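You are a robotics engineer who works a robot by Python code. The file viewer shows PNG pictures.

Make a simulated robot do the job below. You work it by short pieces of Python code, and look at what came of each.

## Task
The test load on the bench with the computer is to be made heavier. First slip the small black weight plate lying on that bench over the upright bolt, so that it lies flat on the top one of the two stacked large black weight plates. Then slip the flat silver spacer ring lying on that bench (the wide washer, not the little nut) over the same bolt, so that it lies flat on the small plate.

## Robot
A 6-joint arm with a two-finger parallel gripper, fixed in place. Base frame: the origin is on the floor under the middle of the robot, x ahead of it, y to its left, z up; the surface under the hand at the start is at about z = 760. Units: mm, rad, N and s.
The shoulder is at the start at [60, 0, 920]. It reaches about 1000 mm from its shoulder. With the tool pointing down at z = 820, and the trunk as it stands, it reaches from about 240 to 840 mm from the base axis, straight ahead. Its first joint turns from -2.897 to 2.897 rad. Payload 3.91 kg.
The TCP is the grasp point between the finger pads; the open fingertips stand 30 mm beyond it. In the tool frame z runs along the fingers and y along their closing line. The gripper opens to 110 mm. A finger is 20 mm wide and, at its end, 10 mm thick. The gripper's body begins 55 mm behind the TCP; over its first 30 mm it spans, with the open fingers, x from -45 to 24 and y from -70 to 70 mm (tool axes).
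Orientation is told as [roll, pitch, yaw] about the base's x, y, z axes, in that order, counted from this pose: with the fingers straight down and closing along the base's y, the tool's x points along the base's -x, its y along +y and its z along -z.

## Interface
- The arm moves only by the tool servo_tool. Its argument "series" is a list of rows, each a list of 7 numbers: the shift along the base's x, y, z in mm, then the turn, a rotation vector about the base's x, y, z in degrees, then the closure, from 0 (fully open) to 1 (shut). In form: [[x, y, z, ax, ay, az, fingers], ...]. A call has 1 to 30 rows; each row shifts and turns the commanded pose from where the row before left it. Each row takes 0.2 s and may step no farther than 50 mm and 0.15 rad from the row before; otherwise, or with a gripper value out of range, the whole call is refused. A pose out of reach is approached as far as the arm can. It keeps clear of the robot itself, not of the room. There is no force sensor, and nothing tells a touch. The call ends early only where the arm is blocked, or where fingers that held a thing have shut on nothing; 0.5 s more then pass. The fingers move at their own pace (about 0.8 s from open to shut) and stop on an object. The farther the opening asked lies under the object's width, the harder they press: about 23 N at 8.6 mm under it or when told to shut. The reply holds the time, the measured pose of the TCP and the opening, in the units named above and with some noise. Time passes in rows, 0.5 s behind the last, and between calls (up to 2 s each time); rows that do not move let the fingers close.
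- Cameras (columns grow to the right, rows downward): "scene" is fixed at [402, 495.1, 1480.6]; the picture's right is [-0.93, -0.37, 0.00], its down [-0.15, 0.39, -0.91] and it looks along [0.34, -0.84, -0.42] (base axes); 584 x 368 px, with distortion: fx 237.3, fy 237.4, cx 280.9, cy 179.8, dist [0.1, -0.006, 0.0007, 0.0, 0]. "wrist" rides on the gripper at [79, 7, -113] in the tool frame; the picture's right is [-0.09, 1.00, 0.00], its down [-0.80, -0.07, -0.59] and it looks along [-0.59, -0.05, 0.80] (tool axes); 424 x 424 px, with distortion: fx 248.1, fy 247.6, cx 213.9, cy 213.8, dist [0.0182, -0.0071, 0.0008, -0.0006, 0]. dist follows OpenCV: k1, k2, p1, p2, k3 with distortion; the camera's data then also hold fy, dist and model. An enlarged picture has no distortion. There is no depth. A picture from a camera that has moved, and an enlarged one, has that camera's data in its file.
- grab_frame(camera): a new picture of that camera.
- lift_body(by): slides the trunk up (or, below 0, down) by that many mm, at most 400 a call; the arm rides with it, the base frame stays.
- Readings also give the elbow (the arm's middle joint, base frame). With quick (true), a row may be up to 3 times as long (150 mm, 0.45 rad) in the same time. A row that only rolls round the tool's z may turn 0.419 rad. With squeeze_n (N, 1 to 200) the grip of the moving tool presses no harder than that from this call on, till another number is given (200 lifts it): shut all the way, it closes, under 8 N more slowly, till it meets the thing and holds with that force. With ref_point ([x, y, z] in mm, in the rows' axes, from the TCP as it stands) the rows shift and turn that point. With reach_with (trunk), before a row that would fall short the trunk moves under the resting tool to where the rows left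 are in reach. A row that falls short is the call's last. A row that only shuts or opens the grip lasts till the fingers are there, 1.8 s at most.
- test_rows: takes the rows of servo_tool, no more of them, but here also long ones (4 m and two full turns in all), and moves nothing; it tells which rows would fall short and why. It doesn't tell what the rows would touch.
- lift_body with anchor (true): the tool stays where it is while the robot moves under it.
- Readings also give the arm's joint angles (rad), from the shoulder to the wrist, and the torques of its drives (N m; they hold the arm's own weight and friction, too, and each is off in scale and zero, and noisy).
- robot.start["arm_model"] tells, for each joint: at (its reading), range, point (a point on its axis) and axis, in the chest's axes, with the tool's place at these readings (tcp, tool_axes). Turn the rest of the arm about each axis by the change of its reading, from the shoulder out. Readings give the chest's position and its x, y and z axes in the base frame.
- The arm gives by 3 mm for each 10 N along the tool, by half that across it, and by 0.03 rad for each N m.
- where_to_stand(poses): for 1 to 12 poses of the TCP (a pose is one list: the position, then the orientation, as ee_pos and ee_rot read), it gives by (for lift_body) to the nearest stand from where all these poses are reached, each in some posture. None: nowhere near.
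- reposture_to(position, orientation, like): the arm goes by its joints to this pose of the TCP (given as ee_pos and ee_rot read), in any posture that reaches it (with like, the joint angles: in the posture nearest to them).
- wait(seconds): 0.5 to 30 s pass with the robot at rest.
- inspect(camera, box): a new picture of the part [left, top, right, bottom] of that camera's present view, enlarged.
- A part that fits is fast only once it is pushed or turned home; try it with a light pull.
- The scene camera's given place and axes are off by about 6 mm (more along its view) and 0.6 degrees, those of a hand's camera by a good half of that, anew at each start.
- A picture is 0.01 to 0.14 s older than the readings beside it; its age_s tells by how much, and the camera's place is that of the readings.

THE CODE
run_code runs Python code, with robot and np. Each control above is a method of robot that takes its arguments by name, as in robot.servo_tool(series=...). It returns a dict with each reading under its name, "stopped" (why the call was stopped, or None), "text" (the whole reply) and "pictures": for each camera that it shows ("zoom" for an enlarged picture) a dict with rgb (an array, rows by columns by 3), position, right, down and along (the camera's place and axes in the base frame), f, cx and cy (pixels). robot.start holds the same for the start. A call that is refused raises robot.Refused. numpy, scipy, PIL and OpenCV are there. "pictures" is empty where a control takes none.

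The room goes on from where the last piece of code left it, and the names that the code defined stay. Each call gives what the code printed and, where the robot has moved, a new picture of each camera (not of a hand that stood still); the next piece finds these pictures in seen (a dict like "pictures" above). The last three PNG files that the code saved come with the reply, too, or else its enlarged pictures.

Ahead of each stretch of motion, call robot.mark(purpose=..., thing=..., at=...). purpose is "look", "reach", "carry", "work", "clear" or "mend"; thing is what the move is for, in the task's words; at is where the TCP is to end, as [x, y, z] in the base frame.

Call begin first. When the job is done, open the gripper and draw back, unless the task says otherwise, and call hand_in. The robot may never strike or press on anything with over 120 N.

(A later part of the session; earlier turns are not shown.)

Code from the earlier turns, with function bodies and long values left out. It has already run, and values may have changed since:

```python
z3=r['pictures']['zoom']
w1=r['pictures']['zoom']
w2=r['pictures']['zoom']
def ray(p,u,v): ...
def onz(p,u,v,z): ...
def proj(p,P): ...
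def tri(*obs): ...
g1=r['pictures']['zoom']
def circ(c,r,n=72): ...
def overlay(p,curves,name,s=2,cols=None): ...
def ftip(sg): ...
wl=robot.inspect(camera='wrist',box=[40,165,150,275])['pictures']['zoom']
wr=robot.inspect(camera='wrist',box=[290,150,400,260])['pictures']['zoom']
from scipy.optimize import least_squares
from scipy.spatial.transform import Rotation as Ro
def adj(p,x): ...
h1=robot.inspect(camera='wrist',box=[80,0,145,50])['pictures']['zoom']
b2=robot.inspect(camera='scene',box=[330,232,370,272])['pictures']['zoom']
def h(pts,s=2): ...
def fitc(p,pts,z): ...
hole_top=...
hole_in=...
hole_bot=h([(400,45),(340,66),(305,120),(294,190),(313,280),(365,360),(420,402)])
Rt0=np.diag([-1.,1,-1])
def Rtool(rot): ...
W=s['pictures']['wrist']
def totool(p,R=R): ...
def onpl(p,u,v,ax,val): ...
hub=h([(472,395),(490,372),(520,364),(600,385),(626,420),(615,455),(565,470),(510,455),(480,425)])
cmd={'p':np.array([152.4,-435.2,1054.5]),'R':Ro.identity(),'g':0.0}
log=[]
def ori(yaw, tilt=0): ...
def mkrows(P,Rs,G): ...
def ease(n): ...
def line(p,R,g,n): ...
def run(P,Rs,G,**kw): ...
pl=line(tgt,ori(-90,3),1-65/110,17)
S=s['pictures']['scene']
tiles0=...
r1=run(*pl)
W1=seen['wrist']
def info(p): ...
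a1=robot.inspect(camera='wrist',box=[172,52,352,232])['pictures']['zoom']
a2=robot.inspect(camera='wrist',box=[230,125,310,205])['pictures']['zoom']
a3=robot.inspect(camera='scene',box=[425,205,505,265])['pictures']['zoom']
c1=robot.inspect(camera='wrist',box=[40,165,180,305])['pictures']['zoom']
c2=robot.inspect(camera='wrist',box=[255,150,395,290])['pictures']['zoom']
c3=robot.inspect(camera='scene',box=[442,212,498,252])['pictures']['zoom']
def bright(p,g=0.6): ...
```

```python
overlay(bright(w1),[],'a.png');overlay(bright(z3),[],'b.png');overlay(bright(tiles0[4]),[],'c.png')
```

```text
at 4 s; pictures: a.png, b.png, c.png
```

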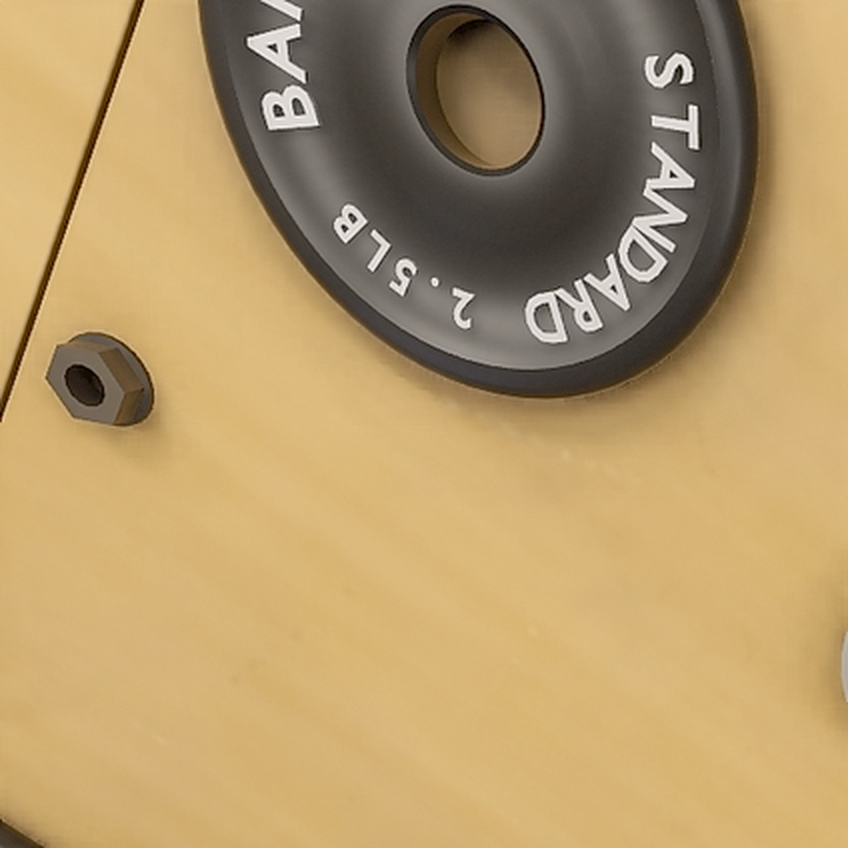

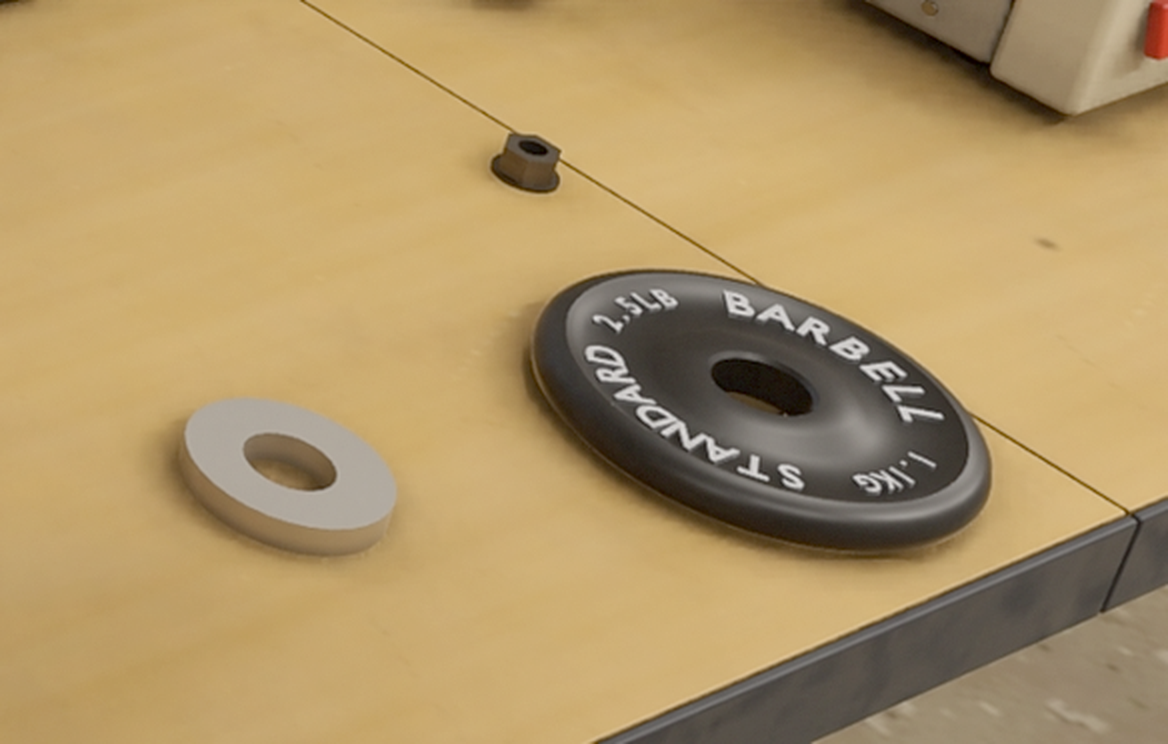

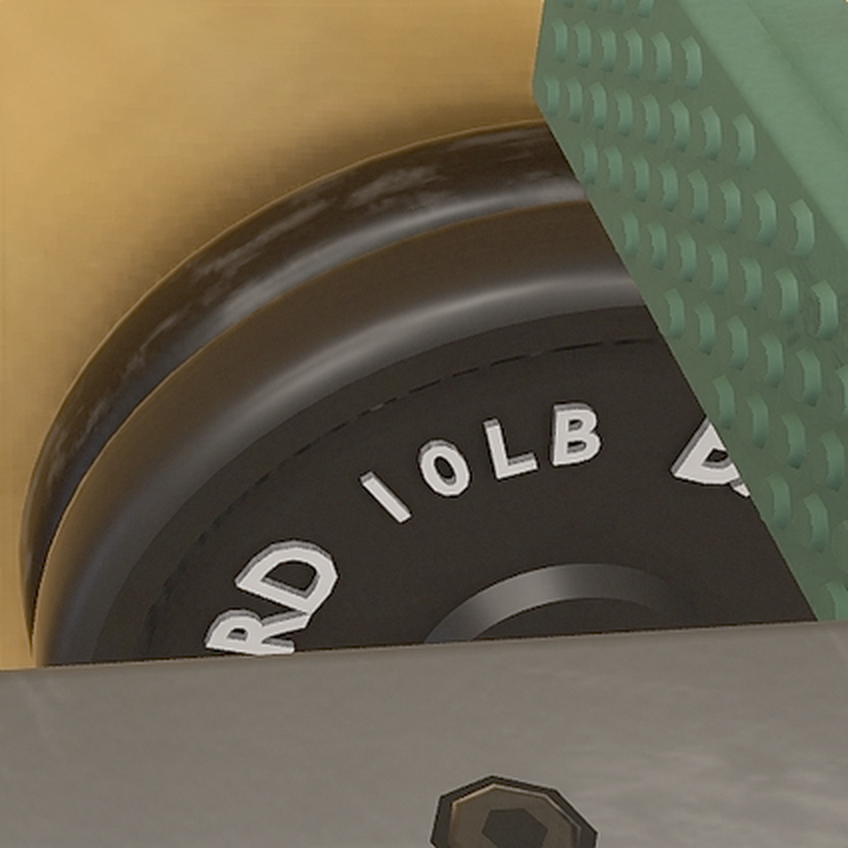

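```python
al=np.array([-0.591,-0.0524,0.805]);al/=np.linalg.norm(al);ri=np.array([al[1],-al[0],0]);ri/=np.linalg.norm(ri);Mt=np.stack([ri,np.cross(al,ri),al],1);ct=np.array([79.,7,-113])
def orth(M): U,_,V=np.linalg.svd(M);return U@V
def tcp_of(p):
    R=orth(np.stack([p['right'],p['down'],p['along']],1))@Mt.T;return p['position']-R@ct,R
poses={0:tcp_of(W),1:tcp_of(W1)}
PAR={}
def par(n,v,sig=None): PAR[n]=(np.atleast_1d(np.array(v,float)),None if sig is None else np.atleast_1d(np.array(sig,float)))
par('wc',[0]*6,[3,3,4,.006,.006,.006]);par('sc',[0]*6,[6,6,10,.0105,.0105,.0105])
par('fs',[0,0],[.002,.002])
def addpose(k,p): poses[k]=tcp_of(p);par('e%d'%k,[0]*6,[1,1,1,.0015,.0015,.0015])
addpose(0,W);addpose(1,W1)
def TP(V,k):
    p,R=poses[k];e=V['e%d'%k];return p+e[:3],Ro.from_rotvec(e[3:]).as_matrix()@R
def cam(V,p,k):
    if k=='s':
        q=adj(p,V['sc']);q['f']=p['f']*(1+V['fs'][0]);return q
    t,R=TP(V,k);q=dict(p);q['position']=t+R@ct;q['right'],q['down'],q['along']=(R@Mt).T;q['f']=p['f']*(1+V['fs'][1]);return adj(q,V['wc'])
def tl(V,k,x): t,R=TP(V,k);return t+np.array(x)@R.T
OBS=[]
def opt(name,p,k,uv,fn,sig=0.7): OBS.append((name,lambda V:(proj(cam(V,p,k),fn(V))[0]-h(uv))/sig))
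def wpt(name,init,*obs):
    if name not in PAR: par(name,init)
    for p,k,uv in obs: opt(name,p,k,uv,lambda V:V[name])
def ocirc(name,p,k,pts,fn,sig=0.25):
    def f(V):
        q=cam(V,p,k);c,r=fn(V);D=q['along']+np.outer((pts[:,0]-q['cx'])/q['f'],q['right'])+np.outer((pts[:,1]-q['cy'])/q['f'],q['down'])
        P=q['position']+D*((c[2]-q['position'][2])/D[:,2])[:,None]
        return (np.linalg.norm(P[:,:2]-np.array(c[:2]),axis=1)-r)/sig
    OBS.append((name,f))
SOL={}
def solve(show=True):
    ks=list(PAR);x0=np.concatenate([SOL.get(k,PAR[k][0]) for k in ks]);ix=np.cumsum([0]+[len(PAR[k][0]) for k in ks])
    un=lambda x:{k:x[ix[i]:ix[i+1]] for i,k in enumerate(ks)}
    def f(x):
        V=un(x);return np.concatenate([o(V) for _,o in OBS]+[(V[k]-PAR[k][0])/PAR[k][1] for k in ks if PAR[k][1] is not None])
    r=least_squares(f,x0,x_scale='jac',loss='soft_l1',f_scale=2);V=un(r.x);SOL.update(V);sd=un(np.sqrt(np.diag(np.linalg.pinv(r.jac.T@r.jac))))
    if show:
        for k in ks: print(k,V[k],'+-',sd[k])
        print([(n,round(float(np.abs(o(V)).max()),1)) for n,o in OBS])
    return V
par('scr',[22,55,30,-62]);par('tip',[9.5,0.8,29.5],[1,.5,.5])
for j,(p,uv,suv,sg,i) in enumerate([(c1,(112,708),(905,389),-1,1),(c1,(521,686),(789,362),-1,2),(c2,(272,718),(512,298),1,2),(c2,(725,693),(401,272),1,1)]):
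    fn=lambda V,sg=sg,i=i:tl(V,1,[V['scr'][0],sg*V['scr'][i],V['scr'][3]])
    opt('scr',p,1,uv,fn);opt('scrS',c3,'s',suv,fn)
par('w0',110,.1);par('w1',65.3,.4)
def tipf(k,sx,sy): return lambda V:tl(V,k,[sx*V['tip'][0],sy*(V['w%d'%k][0]/2+V['tip'][1]),V['tip'][2]])
for p,kk,k,uv,sx_,sy in [(wl,0,0,(672,91),1,-1),(wl,0,0,(736,282),-1,-1),(wr,0,0,(121,102),1,1),(wr,0,0,(91,304),-1,1),(c1,1,1,(735,56),1,-1),(c1,1,1,(771,210),-1,-1),(c2,1,1,(86,96),1,1),(c2,1,1,(77,255),-1,1),(c3,'s',1,(644,682),1,-1),(c3,'s',1,(623,632),-1,-1),(c3,'s',1,(299,593),1,1),(g1,'s',0,(489,483),1,-1),(g1,'s',0,(419,472),-1,-1)]:
    opt('tip',p,kk,uv,tipf(k,sx_,sy),1.2)
wpt('dot',[90,-580,772],(h1,0,(290,693)),(a2,1,(773,579)),(w1,0,(435,282)))
wpt('B1',[55,-608,772],(w1,0,(269,131)),(a1,1,(428,752)),(z3,'s',(723,291)))
wpt('B2',[57,-595,772],(w1,0,(318,126)),(a1,1,(431,701)),(z3,'s',(726,313)))
wpt('T',[65,-520,772],(w1,0,(652,112)),(a1,1,(490,240)),(z3,'s',(757,456)))
wpt('nut',[100,-685,772],(w1,0,(84,385)),(z3,'s',(533,148)))
wpt('one',[10,-530,772],(a1,1,(163,401)),(z3,'s',(922,461)))
wpt('b1a',[370,-340,812],(tiles0[4],0,(366,481)),(b2,'s',(847,369)))
wpt('b1b',[380,-330,812],(tiles0[4],0,(405,520)),(b2,'s',(792,379)))
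wpt('b0',[370,-330,812],(tiles0[4],0,(444,471)),(b2,'s',(848,411)))
wpt('bL',[370,-320,812],(tiles0[4],0,(497,481)),(b2,'s',(829,442)))
par('pc',[51,-560]);par('ht',[773,16]);par('hi',[771.5,14.4]);par('hb',760)
F_top=lambda V:([*V['pc'],V['ht'][0]],V['ht'][1]);F_in=lambda V:([*V['pc'],V['hi'][0]],V['hi'][1]);F_bot=lambda V:([*V['pc'],V['hb'][0]],V['hi'][1])
ocirc('ht0',h1,0,hole_top,F_top);ocirc('hi0',h1,0,hole_in,F_in);ocirc('hb0',h1,0,hole_bot,F_bot)
ocirc('ht1',a2,1,h([(360,145),(260,167),(170,242),(128,320),(120,380),(140,460),(210,530),(310,555),(548,365),(553,310),(530,232),(460,167)]),F_top)
ocirc('hi1',a2,1,h([(355,159),(270,177),(190,240),(138,370),(160,450),(220,506),(305,527),(380,517),(515,380),(527,315),(510,240),(440,175)]),F_in)
ocirc('hb1',a2,1,h([(165,412),(210,437),(270,447),(350,430),(420,380),(468,300),(478,230)]),F_bot)
par('rc',[195,-465,769]);par('rr',[31,14]);par('rb',760)
F_ro=lambda V:(V['rc'],V['rr'][0]);F_ri=lambda V:(V['rc'],V['rr'][1])
ocirc('ro0',w2,0,h([(106,204),(319,208),(212,96),(214,311.5),(135,129),(290,280)],1),F_ro,.35);ocirc('ri0',w2,0,h([(165,207),(260,209),(212,159.5),(213,255.5)],1),F_ri,.35)
ocirc('roS',z3,'s',h([(184,437),(245,398),(340,420),(397,495),(335,529),(240,504)]),F_ro,.7);ocirc('riS',z3,'s',h([(243,449),(270,433),(337,475),(310,491)]),F_ri,.7)
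ocirc('rbS',z3,'s',h([(200,502),(250,537),(325,555),(365,550)]),lambda V:([*V['rc'][:2],V['rb'][0]],V['rr'][0]),.7)
V=solve();print(TP(V,0)[0],TP(V,1))
```

```text
wc [-1.413 -0.497 -0.532  0.001  0.001 -0.004] +- [0.138 0.507 0.841 0.003 0.001 0.001]
sc [ 0.355 -3.508  2.24   0.003  0.001 -0.005] +- [3.656 3.011 4.501 0.003 0.003 0.002]
fs [0.    0.001] +- [0.002 0.002]
e0 [ 0.251 -0.169 -0.228 -0.    -0.001 -0.   ] +- [0.795 0.778 0.841 0.001 0.001 0.001]
e1 [-0.264  0.229  0.151  0.001 -0.     0.   ] +- [0.821 0.788 0.857 0.001 0.001 0.001]
scr [ 23.035  46.224  25.353 -64.894] +- [0.491 0.246 0.14  0.703]
tip [ 9.548  0.983 29.514] +- [0.1   0.232 0.494]
w0 [109.998] +- [0.098]
w1 [65.398] +- [0.278]
dot [  84.757 -581.81   773.542] +- [0.816 0.939 1.391]
B1 [  51.76  -609.782  775.102] +- [0.837 1.076 1.428]
B2 [  52.071 -598.589  774.217] +- [0.829 1.027 1.398]
T [  57.116 -518.727  776.782] +- [0.824 0.812 1.303]
nut [  98.931 -681.757  772.324] +- [0.897 1.44  1.719]
one [   8.578 -537.801  774.767] +- [0.86  0.873 1.368]
b1a [ 372.599 -330.875  826.31 ] +- [1.423 1.111 1.431]
b1b [ 383.095 -322.707  826.612] +- [1.461 1.139 1.45 ]
b0 [ 371.211 -316.546  826.826] +- [1.424 1.143 1.436]
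bL [ 374.378 -306.064  826.558] +- [1.439 1.171 1.447]
pc [  49.259 -558.645] +- [0.806 0.882]
ht [775.372  15.853] +- [1.402 0.09 ]
hi [774.012  14.337] +- [1.404 0.084]
hb [759.71] +- [1.464]
rc [ 192.866 -466.869  771.578] +- [0.912 0.817 1.274]
rr [30.155 13.429] +- [0.179 0.166]
rb [761.097] +- [1.338]
[('scr', 0.4), ('scrS', 0.2), ('scr', 0.1), ('scrS', 0.2), ('scr', 0.1), ('scrS', 0.3), ('scr', 0.1), ('scrS', 0.5), ('tip', 0.4), ('tip', 0.5), ('tip', 0.2), ('tip', 0.8), ('tip', 0.5), ('tip', 1.0), ('tip', 0.3), ('tip', 0.7), ('tip', 0.5), ('tip', 1.0), ('tip', 0.9), ('tip', 0.7), ('tip', 0.3), ('dot', 0.1), ('dot', 0.1), ('dot', 0.3), ('B1', 1.0), ('B1', 0.5), ('B1', 0.8), ('B2', 0.6), ('B2', 0.5), ('B2', 0.2), ('T', 3.2), ('T', 1.2), ('T', 0.8), ('nut', 0.3), ('nut', 0.3), ('one', 0.0), ('one', 0.0), ('b1a', 0.4), ('b1a', 0.3), ('b1b', 0.2), ('b1b', 0.1), ('b0', 0.6), ('b0', 0.5), ('bL', 0.6), ('bL', 0.5), ('ht0', 0.8), ('hi0', 1.1), ('hb0', 0.8), ('ht1', 0.6), ('hi1', 0.8), ('hb1', 0.7), ('ro0', 1.1), ('ri0', 0.2), ('roS', 2.9), ('riS', 0.2), ('rbS', 0.3)]
[ 152.645 -436.608 1055.865] (array([  10.401, -556.328,  840.078]), array([[-0.   ,  0.999,  0.054],
       [ 1.   ,  0.   ,  0.   ],
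       [ 0.   ,  0.054, -0.999]]))
at 4 s; pictures: none, as the robot has not moved
```

```python
A1=cam(V,a1,1);B2=cam(V,b2,'s')
po=h([(31,470),(48,360),(110,240),(200,140),(320,62),(460,38),(600,68),(720,160),(785,260),(806,370),(790,480),(730,600),(380,792),(230,768),(120,690),(55,585)])
for z in (765,768,770):print(z,fitc(A1,po,z))
for z in (829,831,833):
    c=fitc(B2,hub,z);print(z,c, onpl(B2,*h((587,166)),1,c[0][1]), onpl(B2,*h((548,435)),1,c[0][1]))
T4=cam(V,tiles0[4],0)
print('recess',fitc(T4,h([(150,610),(215,522),(290,455),(380,407),(470,370),(560,348),(650,341)]),825.5),fitc(B2,h([(137,345),(180,255),(280,192),(440,168),(760,255),(900,375),(971,520),(940,630),(880,694),(290,630)]),825.5))
for z in (825.5,): print('hubbase',fitc(B2,h([(398,415),(420,365),(440,490),(500,523),(590,540),(660,522),(693,465)]),z))
for z in (829,831,833): print('hubtop',fitc(B2,h([(418,398),(437,360),(450,462),(510,494),(580,506),(650,487),(677,440)]),z),'rimtop',fitc(B2,h([(116,325),(165,230),(270,167),(440,141),(900,335),(1001,510),(965,628)]),z))
overlay(bright(B2),[],'a.png')
```

```text
765 (array([  50.136, -560.896]), np.float64(65.54), np.float64(0.5))
768 (array([  49.495, -559.553]), np.float64(64.49), np.float64(0.49))
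770 (array([  49.069, -558.657]), np.float64(63.8), np.float64(0.49))
829 (array([ 429.313, -289.229]), np.float64(15.91), np.float64(0.21)) [ 429.452 -289.229  893.784] [ 428.974 -289.229  823.908]
831 (array([ 429.232, -286.841]), np.float64(15.86), np.float64(0.21)) [ 429.371 -286.841  895.586] [ 428.895 -286.841  825.923]
833 (array([ 429.151, -284.452]), np.float64(15.81), np.float64(0.21)) [ 429.29  -284.452  897.388] [ 428.815 -284.452  827.939]
recess (array([ 433.459, -286.084]), np.float64(89.76), np.float64(0.26)) (array([ 430.659, -287.06 ]), np.float64(85.24), np.float64(1.07))
hubbase (array([ 429.502, -286.782]), np.float64(30.04), np.float64(0.19))
hubtop (array([ 429.839, -288.216]), np.float64(26.02), np.float64(0.31)) rimtop (array([ 430.903, -287.36 ]), np.float64(89.96), np.float64(1.18))
hubtop (array([ 429.757, -285.831]), np.float64(25.94), np.float64(0.31)) rimtop (array([ 430.817, -284.977]), np.float64(89.68), np.float64(1.18))
hubtop (array([ 429.675, -283.445]), np.float64(25.86), np.float64(0.31)) rimtop (array([ 430.732, -282.594]), np.float64(89.41), np.float64(1.18))
at 4 s; pictures: a.png
```

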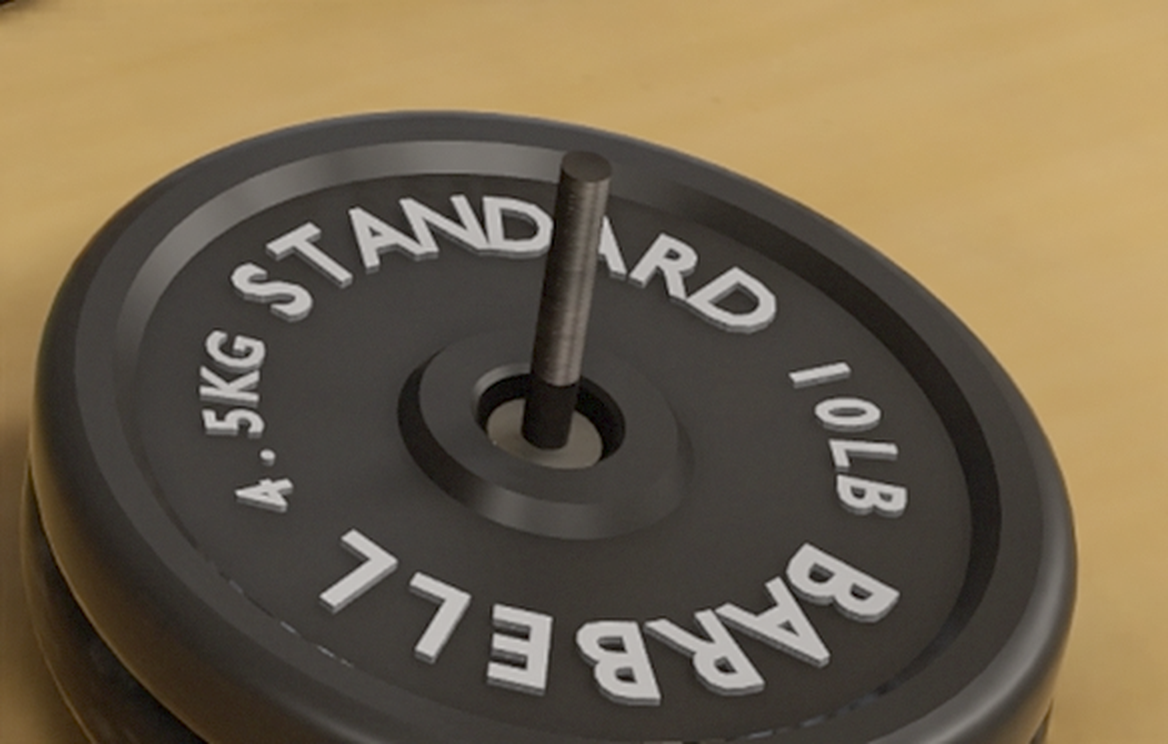

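```python
tgt=cmd['p']+[-0.9,-2.3,-45.3]
robot.mark(purpose='reach',thing='small black weight plate',at=[float(a) for a in tgt])
P,Rs,G=line(tgt,ori(-90,5),cmd['g'],7)
e=np.minimum(1,ease(7)*1.8)
for i in range(7): P[i][:2]=cmd['p'][:2]+(tgt-cmd['p'])[:2]*e[i];Rs[i]=ori(-90,3+2*e[i])
r2=run(P,Rs,G)
W2=robot.grab_frame(camera='wrist')['pictures']['wrist'];print(tcp_of(W2))
d1=robot.inspect(camera='wrist',box=[130,115,330,315])['pictures']['zoom']
d2=robot.inspect(camera='wrist',box=[238,135,328,225])['pictures']['zoom']
d3=robot.inspect(camera='scene',box=[426,222,490,264])['pictures']['zoom']
overlay(bright(d1),[],'a.png');overlay(bright(d2),[],'b.png');overlay(bright(d3),[],'c.png')
```

```text
time_s: 6.5
ee_pos: [9.4, -557.1, 794.7]
ee_rot: [0.083, 0.001, -1.572]
grip_width: 65.5
joint angles: [1.574, 0.836, 0.0, 1.319, 0.098, 0.988, -0.056]
joint torques: [-1.46, -23.42, 0.67, -10.16, -0.41, 0.14, -0.29]
elbow: [60.6, -286.9, 1247.4]
joints allow a turn about the tool's z of: [2.967, -2.967]
trunk travel left (down, up): [-335.0, 205.0]
chest position: [-1.4, -2.0, 920.5]
chest axes: [[1.0, 0.0, 0.0006], [0.0, 1.0, 0.0021], [-0.0006, -0.0021, 1.0]]
stopped None cmd [   9.8 -559.3  794.7] [ 0.087  0.    -1.571]
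(array([   9.239, -558.496,  795.317]), array([[-0.001,  0.997,  0.083],
       [ 1.   ,  0.001, -0.003],
       [-0.003,  0.083, -0.997]]))
at 7 s; pictures: scene, wrist, a.png, b.png, c.png
```

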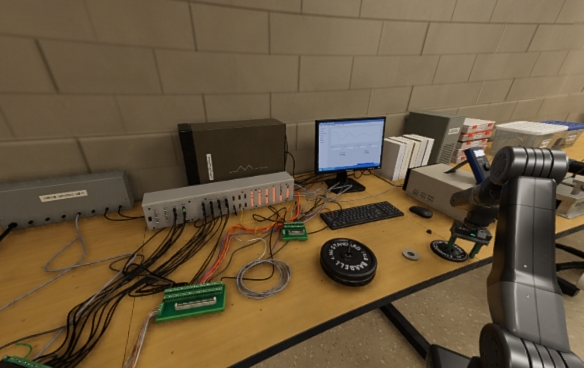

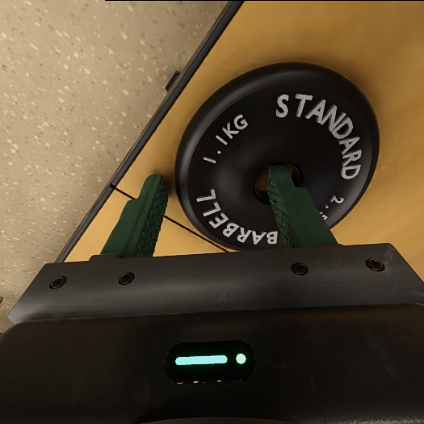

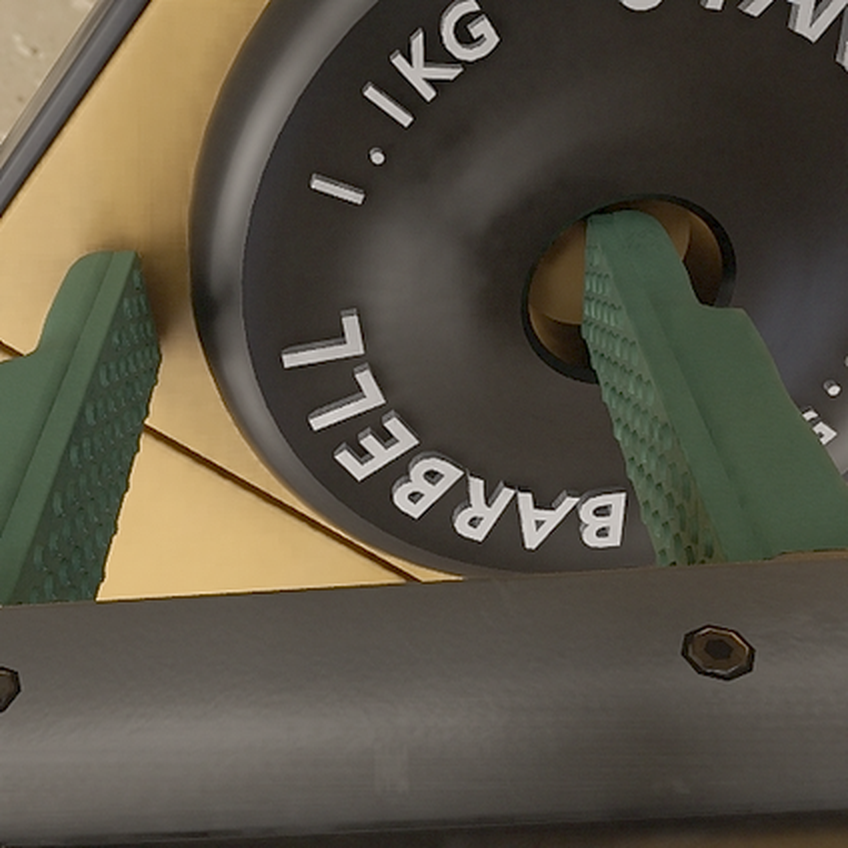

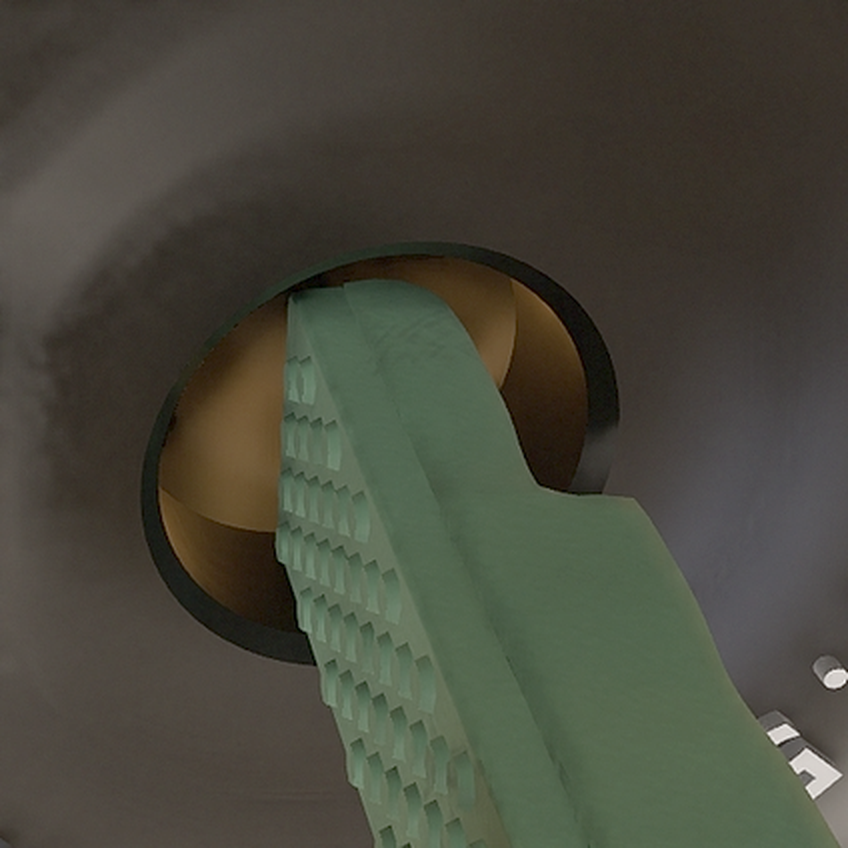

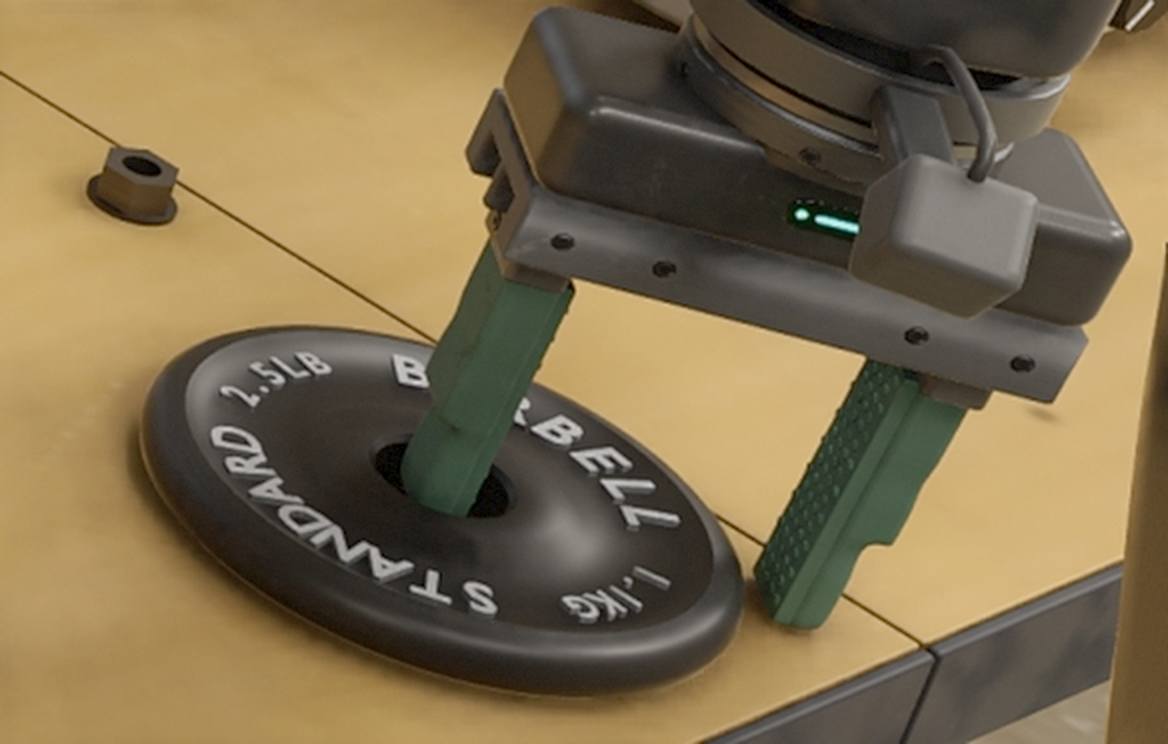

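```python
addpose(2,W2)
def screws(p,k,uvs):
    for uv,(sg,i) in zip(uvs,[(1,1),(1,2),(-1,2),(-1,1)]):
        if uv is not None: opt('scrS%d'%k,p,'s',uv,lambda V,sg=sg,i=i:tl(V,k,[V['scr'][0],sg*V['scr'][i],V['scr'][3]]))
screws(d3,2,[(563,241),(664,268),(917,335),(1022,363)])
wpt('dot',None,(d2,2,(832,673)));wpt('one',None,(d1,2,(336,191)));wpt('B1',None,(d1,2,(620,546)));wpt('B2',None,(d1,2,(627,496)))
ocirc('ht2',d2,2,h([(430,241),(320,264),(210,338),(155,430),(141,500),(165,582),(230,642),(305,664),(619,415),(600,330),(530,265)]),F_top)
ocirc('hi2',d2,2,h([(430,255),(340,272),(230,333),(175,415),(159,490),(185,565),(240,615),(295,631),(588,410),(570,335),(515,279)]),F_in)
ocirc('hb2',d2,2,h([(180,503),(220,524),(270,532),(503,380),(516,320)]),F_bot)
V=solve(False)
for k in ('wc','sc','pc','ht','hi','hb','rc','rb','e2'):print(k,V[k])
print(TP(V,2)[0],tl(V,2,[0,37.7,30]),tl(V,2,[0,-40,30]),tl(V,2,[0,-32.7,23]))
```

```text
wc [-1.424 -0.434 -0.39   0.002  0.001 -0.004]
sc [ 0.212 -2.291  2.667  0.004  0.001 -0.005]
pc [  49.269 -558.18 ]
ht [776.698  15.784]
hi [775.319  14.259]
hb [761.12]
rc [ 192.689 -466.778  771.853]
rb [761.365]
e2 [-0.05  -0.173 -0.45   0.001  0.    -0.   ]
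[   9.189 -558.669  794.866] [  49.232 -558.703  768.073] [ -28.204 -558.746  761.674] [ -21.506 -558.729  769.252]
at 7 s; pictures: none, as the robot has not moved
```

```python
r3=run([cmd['p']],[cmd['R']],[1.0])
W3=robot.grab_frame(camera='wrist')['pictures']['wrist'];print(tcp_of(W3))
e1=robot.inspect(camera='wrist',box=[150,45,390,285])['pictures']['zoom']
e2=robot.inspect(camera='wrist',box=[238,135,328,225])['pictures']['zoom']
e3=robot.inspect(camera='scene',box=[426,222,490,264])['pictures']['zoom']
overlay(bright(e1),[],'a.png');overlay(bright(e2),[],'b.png');overlay(bright(e3),[],'c.png')
```

```text
time_s: 7.7
ee_pos: [9.6, -556.8, 794.8]
ee_rot: [0.085, 0.004, -1.568]
grip_width: 53.4
joint angles: [1.574, 0.838, 0.0, 1.312, 0.101, 0.997, -0.063]
joint torques: [-0.85, -23.82, 0.35, -12.08, -0.72, -0.56, -0.29]
elbow: [58.7, -286.6, 1244.6]
joints allow a turn about the tool's z of: [2.967, -2.967]
trunk travel left (down, up): [-335.0, 205.0]
chest position: [-1.3, -1.8, 920.5]
chest axes: [[1.0, 0.0001, 0.0005], [-0.0001, 1.0, 0.0019], [-0.0005, -0.0019, 1.0]]
stopped None cmd [   9.8 -559.3  794.7] [ 0.087  0.    -1.571]
(array([   9.922, -558.492,  795.707]), array([[-0.004,  0.996,  0.085],
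       [ 1.   ,  0.004,  0.003],
       [ 0.003,  0.085, -0.996]]))
at 8 s; pictures: scene, wrist, a.png, b.png, c.png
```

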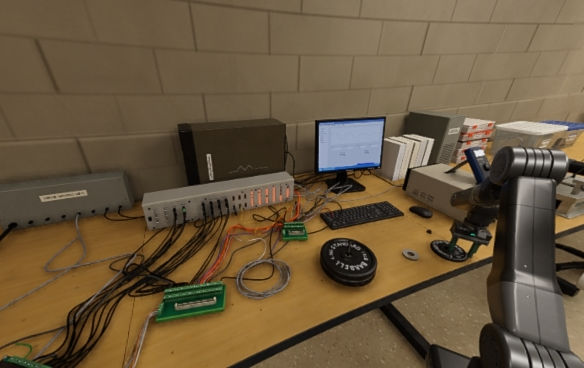

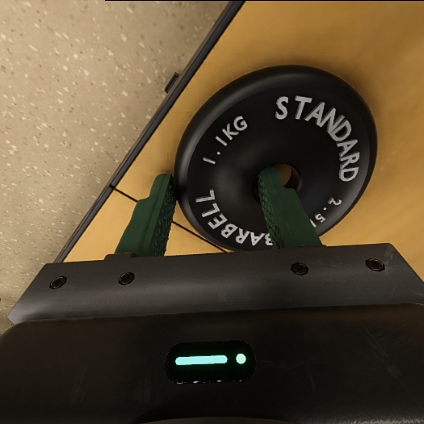

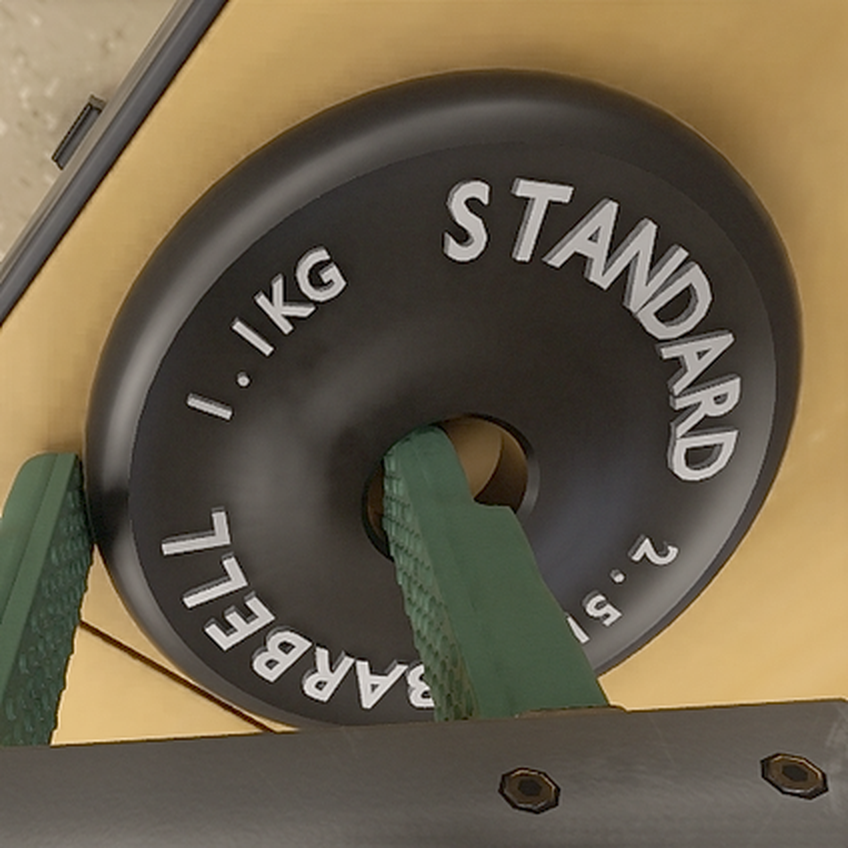

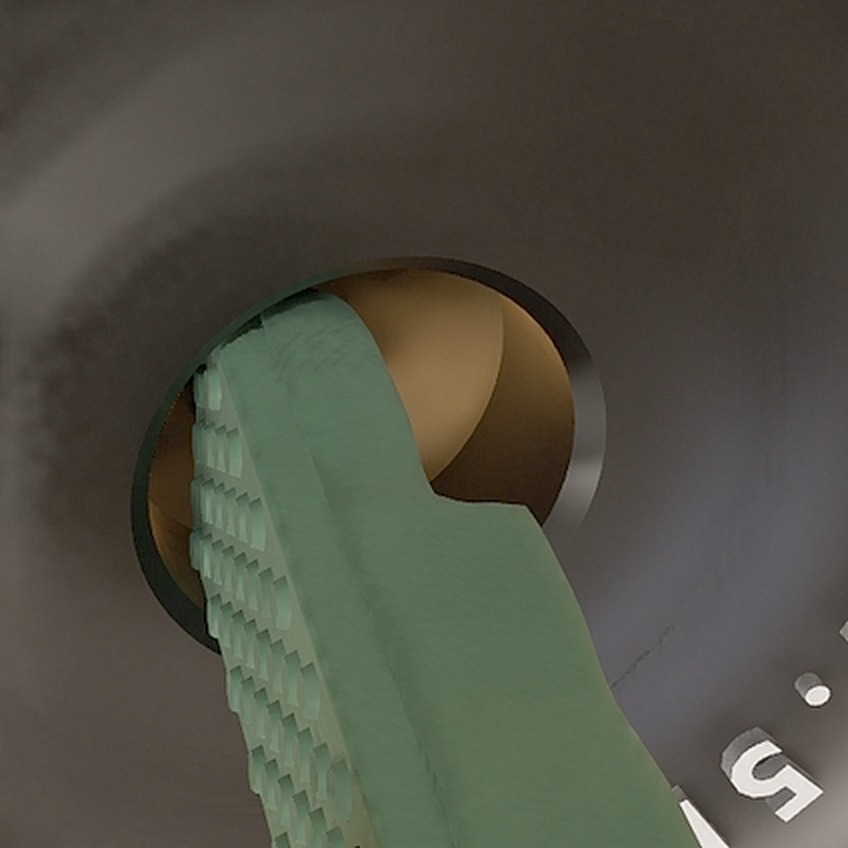

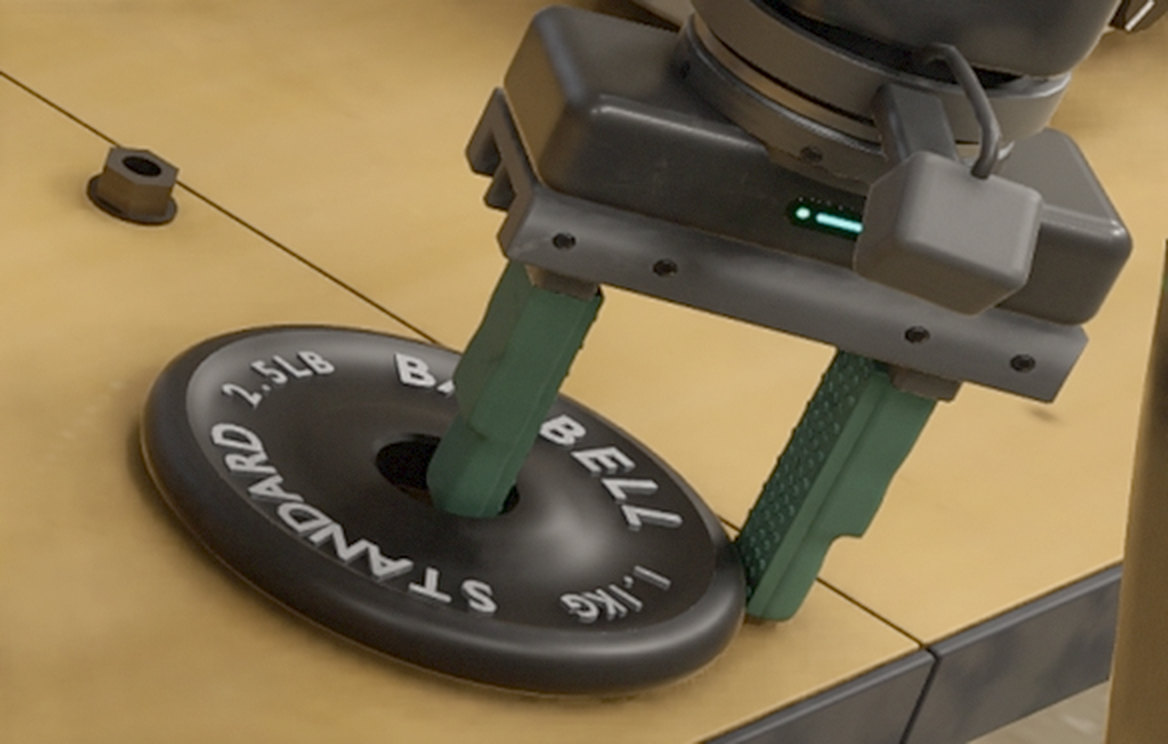

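```python
robot.mark(purpose='carry',thing='small black weight plate',at=[381,-287,864])
r4=run(*line(cmd['p']+[0,0,22],cmd['R'],1.0,4))
W4=robot.grab_frame(camera='wrist')['pictures']['wrist'];print(tcp_of(W4))
f1=robot.inspect(camera='wrist',box=[150,45,390,285])['pictures']['zoom']
f2=robot.inspect(camera='wrist',box=[238,135,328,225])['pictures']['zoom']
f3=robot.inspect(camera='scene',box=[426,218,490,260])['pictures']['zoom']
overlay(bright(f1),[],'a.png');overlay(bright(f2),[],'b.png');overlay(bright(f3),[],'c.png')
```

```text
time_s: 8.9
ee_pos: [9.8, -557.8, 816.0]
ee_rot: [0.083, -0.003, -1.567]
grip_width: 53.4
joint angles: [1.576, 0.801, 0.0, 1.307, 0.098, 1.031, -0.058]
joint torques: [-1.7, -28.74, 0.42, -15.05, -0.55, 0.09, -0.23]
elbow: [59.9, -275.6, 1253.7]
joints allow a turn about the tool's z of: [2.967, -2.967]
trunk travel left (down, up): [-335.0, 205.0]
chest position: [-0.8, -3.3, 919.7]
chest axes: [[1.0, 0.0, 0.0006], [0.0, 1.0, 0.0027], [-0.0006, -0.0027, 1.0]]
stopped None cmd [   9.8 -559.3  816.7] [ 0.087  0.    -1.571]
(array([   8.161, -559.058,  817.034]), array([[-0.004,  0.997,  0.082],
       [ 1.   ,  0.004, -0.004],
       [-0.004,  0.082, -0.997]]))
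at 9 s; pictures: scene, wrist, a.png, b.png, c.png
```

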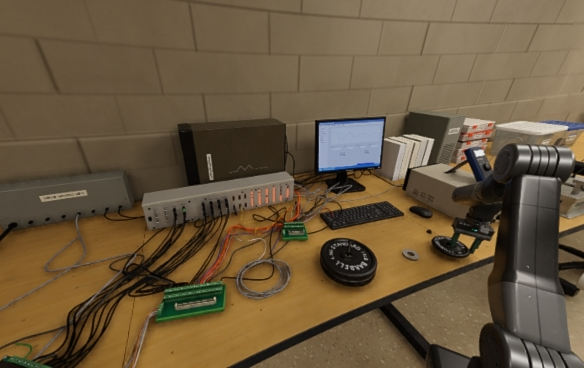

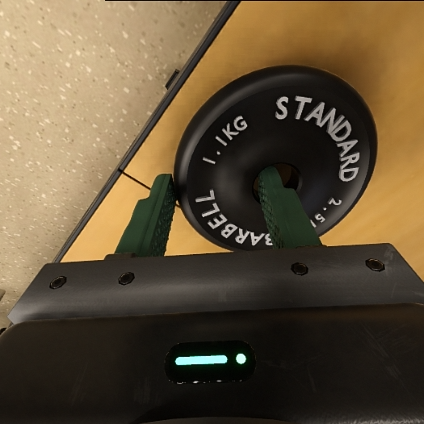

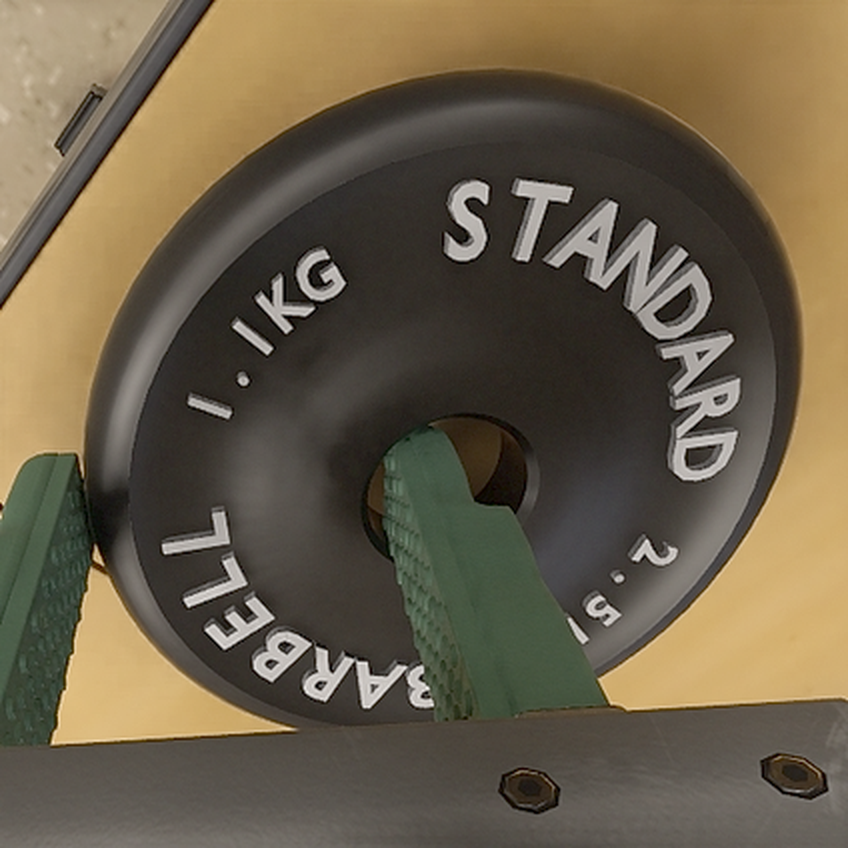

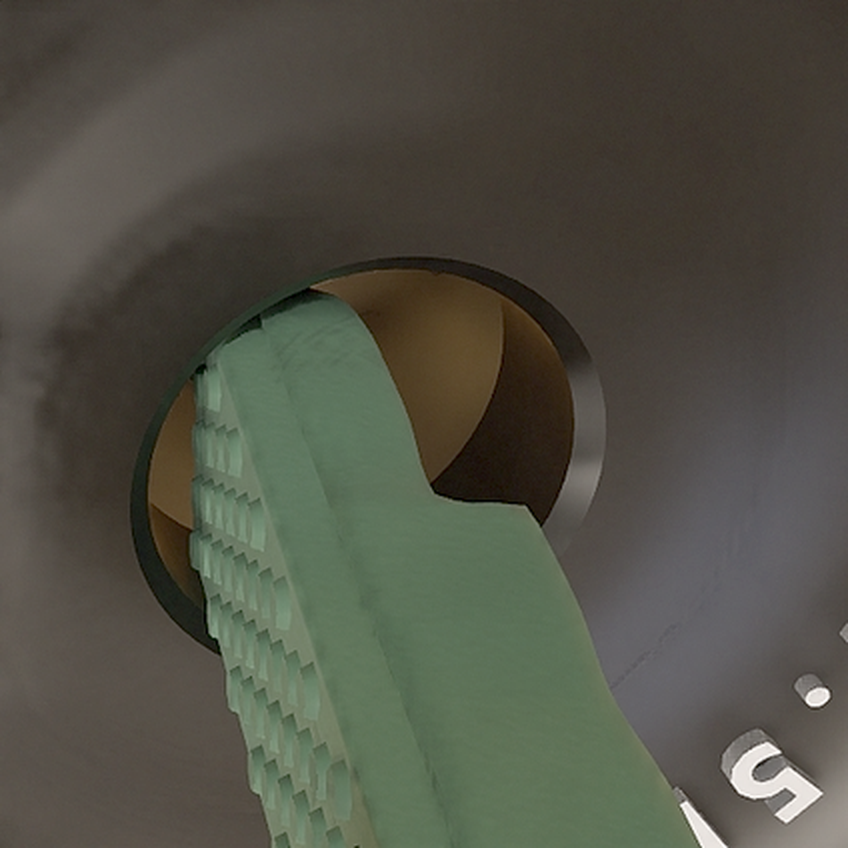

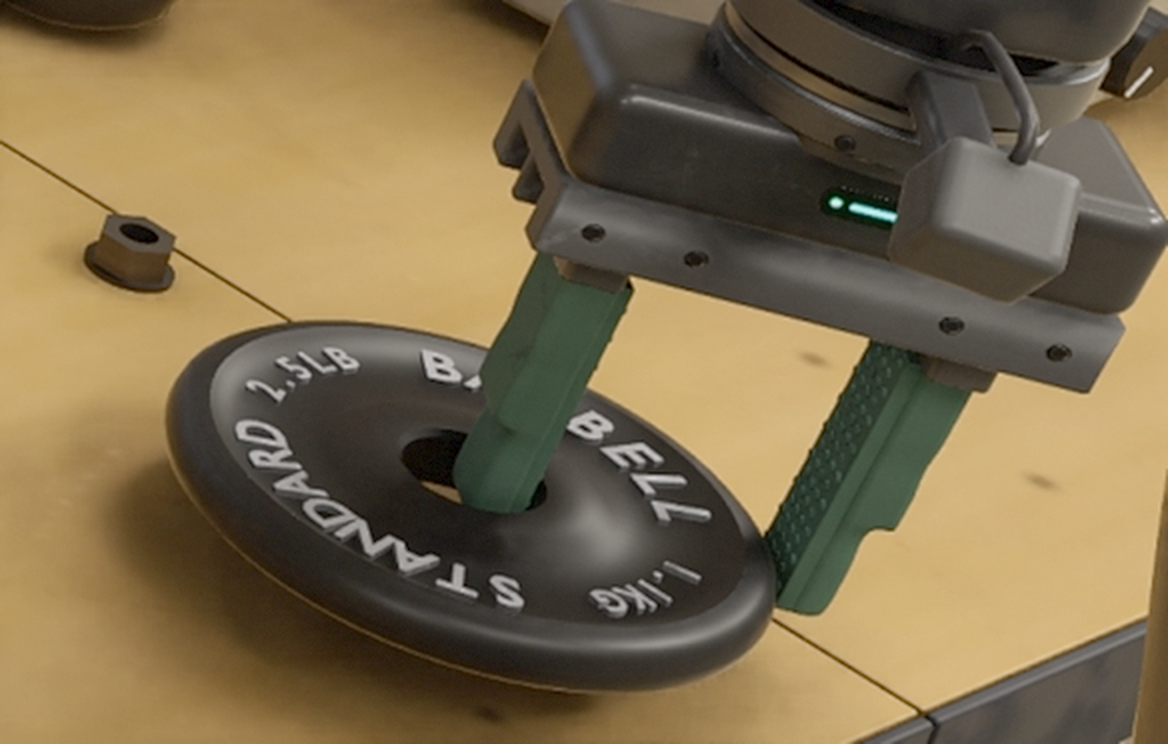

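```python
def addpose(k,p,c=None):
    poses[k]=tcp_of(p);par('e%d'%k,[0]*6,[1,1,1,.003,.003,.003])
    if c is not None:
        cp,cR=c['p'].copy(),c['R'].as_matrix()@Rt0
        OBS.append(('cmd%d'%k,lambda V:np.r_[(TP(V,k)[0]-cp)/1.5,Ro.from_matrix(TP(V,k)[1]@cR.T).as_rotvec()/.004]))
addpose(0,W,{'p':np.array([152.4,-435.2,1054.5]),'R':Ro.identity()});addpose(1,W1,log[0][0]);addpose(2,W2,log[1][0]);addpose(4,W4,log[3][0])
screws(f3,4,[(594,232),(696,259),(952,325),(1059,353)])
V=solve(False)
for k in ('wc','sc','pc','ht','hi','hb','rc','rb','b0'):print(k,V[k])
def camtool(V,p):
    q=dict(p);q['position']=ct.copy();q['right'],q['down'],q['along']=Mt.T;q['f']=p['f']*(1+V['fs'][1]);return adj(q,V['wc'])
O=np.array([*V['pc'],V['hb'][0]])
def inplate(q,x):
    R=Ro.from_rotvec(x[3:]).as_matrix()@R0p;o=dict(q);o['position']=R.T@(q['position']-x[:3])
    for k in('right','down','along'):o[k]=R.T@q[k]
    return o
R0p=TP(V,2)[1].T
# extra letter points, from view a1 at letter height
A1=cam(V,a1,1)
zl=lambda r:V['dot'][2]+(r-42)*0.08
def lp(uv):
    P=onz(A1,*h(uv),775);return onz(A1,*h(uv),zl(np.linalg.norm(P[:2]-O[:2])))-O
pts=[(V['dot']-O,f2,(817,693)),(V['one']-O,f1,(208,408)),(lp((196,371)),f1,(243,381)),(lp((531,162)),f1,(573,187)),(lp((734,376)),f1,(741,380)),(lp((114,553)),f1,(161,543))]
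cs=[(h([(415,257),(310,277),(200,352),(145,440),(130,510),(150,590),(215,653),(606,425),(588,345),(520,282),(590,505)]),V['ht'][0]-O[2],V['ht'][1]),
    (h([(415,269),(320,287),(170,415),(148,500),(165,570),(210,622),(574,425),(558,352),(500,292),(550,510)]),V['hi'][0]-O[2],V['hi'][1]),
    (h([(152,505),(188,529),(435,480),(480,420),(503,340)]),0,V['hi'][1])]
def res(x):
    o=[(proj(inplate(camtool(V,p),x),P)[0]-h(uv))/0.7 for P,p,uv in pts]
    q=inplate(camtool(V,f2),x)
    for uv,z,r in cs:o.append(np.array([np.linalg.norm(onz(q,*a,z)[:2])-r for a in uv])/.15)
    return np.concatenate(o)
rr=least_squares(res,np.r_[R0p@(O-TP(V,2)[0]),0,0,0]);xp=rr.x;Rp=Ro.from_rotvec(xp[3:]).as_matrix()@R0p
print(xp,np.abs(rr.fun).max(),'normal in tool',Rp[:,2])
F2=camtool(V,f2)
prof=np.array([onpl(F2,*h(q),0,10) for q in [(345,300),(385,355),(412,425),(435,492),(527,507),(570,585),(610,690),(690,840)]]);print(prof)
for tilt in (5,7,9,11):
    R=ori(-90,tilt).as_matrix()@Rt0
    wall=[R@(xp[:3]+Rp@np.array([V['hi'][1],0,z])) for z in (0,14.2)]
    fb=[R@np.array(a) for a in ([0,36.7,30],[0,41.7,3])]
    print(tilt,wall,fb,'gap',min(w[0] for w in wall)-max(f[0] for f in fb))
```

```text
wc [-1.433 -0.484 -0.338  0.002  0.001 -0.004]
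sc [ 0.869 -2.033  2.823  0.004  0.001 -0.005]
pc [  49.439 -558.263]
ht [776.581  15.779]
hi [775.203  14.255]
hb [761.004]
rc [ 192.783 -466.863  771.815]
rb [761.329]
b0 [ 370.912 -316.593  826.795]
[-0.096 36.197 36.086  0.008 -0.003  0.015] 2.2960772014063684 normal in tool [ 0.001  0.091 -0.996]
[[ 10.     36.679  26.77 ]
 [ 10.     37.611  18.798]
 [ 10.     37.334   9.793]
 [ 10.     36.939   1.996]
 [ 10.     41.489  -0.314]
 [ 10.     41.672  -8.417]
 [ 10.     41.048 -18.018]
 [ 10.     41.271 -29.93 ]]
5 [array([ 53.457,  -0.315, -32.844]), array([ 53.507,  -0.298, -18.644])] [array([ 39.175,   0.   , -26.687]), array([41.803,  0.   ,  0.646])] gap 11.654397283506448
7 [array([ 54.571,  -0.315, -30.958]), array([ 54.125,  -0.298, -16.765])] [array([ 40.083,   0.   , -25.304]), array([41.755,  0.   ,  2.104])] gap 12.370703799990665
9 [array([ 55.618,  -0.315, -29.035]), array([ 54.678,  -0.298, -14.866])] [array([ 40.941,   0.   , -23.89 ]), array([41.656,  0.   ,  3.56 ])] gap 13.021704987812143
11 [array([ 56.597,  -0.315, -27.076]), array([ 55.163,  -0.298, -12.949])] [array([ 41.75 ,   0.   , -22.446]), array([41.506,  0.   ,  5.012])] gap 13.413134276017445
at 9 s; pictures: none, as the robot has not moved
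```

```python
def bez(ctrl,R,g,n):
    C=np.array([cmd['p'],*ctrl],float);m=len(C)-1
    from math import comb
    t=np.linspace(0,1,400);B=sum(comb(m,i)*np.outer(t**i*(1-t)**(m-i),C[i]) for i in range(m+1))
    L=np.r_[0,np.cumsum(np.linalg.norm(np.diff(B,axis=0),axis=1))];e=ease(n)
    P=[np.array([np.interp(a*L[-1],L,B[:,j]) for j in range(3)]) for a in e]
    return P,line(C[-1],R,g,n)[1],[g]*n
pl=bez([[20,-552,925],[170,-442,950],[307,-342,945]],ori(-90,9),1.0,17)
t=robot.test_rows(series=mkrows(*pl)+[[74,55,-8,0,0,0,1],[0,0,-76,0,0,0,1]]);print(t['text'])
if 'every row is in reach' in t['text']:
    r5=run(*pl)
    W5=robot.grab_frame(camera='wrist')['pictures']['wrist'];print(tcp_of(W5))
    g1_=robot.inspect(camera='wrist',box=[244,0,424,180])['pictures']['zoom']
    g2_=robot.inspect(camera='wrist',box=[310,0,410,100])['pictures']['zoom']
    uv=proj(cam(V,S,'s'),[[330,-342,960]])[0];print(uv)
    g3_=robot.inspect(camera='scene',box=[int(uv[0])-36,int(uv[1])-24,int(uv[0])+36,int(uv[1])+24])['pictures']['zoom']
    overlay(bright(g1_),[],'a.png');overlay(bright(g2_),[],'b.png');overlay(bright(g3_),[],'c.png')
```

```text
every row is in reach
time_s: 12.7
ee_pos: [308.0, -341.7, 945.3]
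ee_rot: [0.156, 0.001, -1.572]
grip_width: 53.4
joint angles: [0.846, 0.323, 0.0, 1.649, 0.134, 1.068, 0.665]
joint torques: [-1.52, -18.64, 0.37, -17.13, -0.42, -0.69, -0.31]
elbow: [120.6, -66.2, 1341.9]
joints allow a turn about the tool's z of: [2.269, -3.665]
trunk travel left (down, up): [-335.0, 205.0]
chest position: [-0.4, -1.7, 919.3]
chest axes: [[1.0, 0.0, -0.0007], [0.0, 1.0, 0.0014], [0.0007, -0.0014, 1.0]]
stopped None cmd [ 307. -342.  945.] [ 0.157  0.    -1.571]
(array([ 307.537, -344.129,  944.686]), array([[ 0.003,  0.988,  0.155],
       [ 1.   , -0.002, -0.   ],
       [-0.   ,  0.155, -0.988]]))
[381.781 224.549]
at 13 s; pictures: scene, wrist, a.png, b.png, c.png
```

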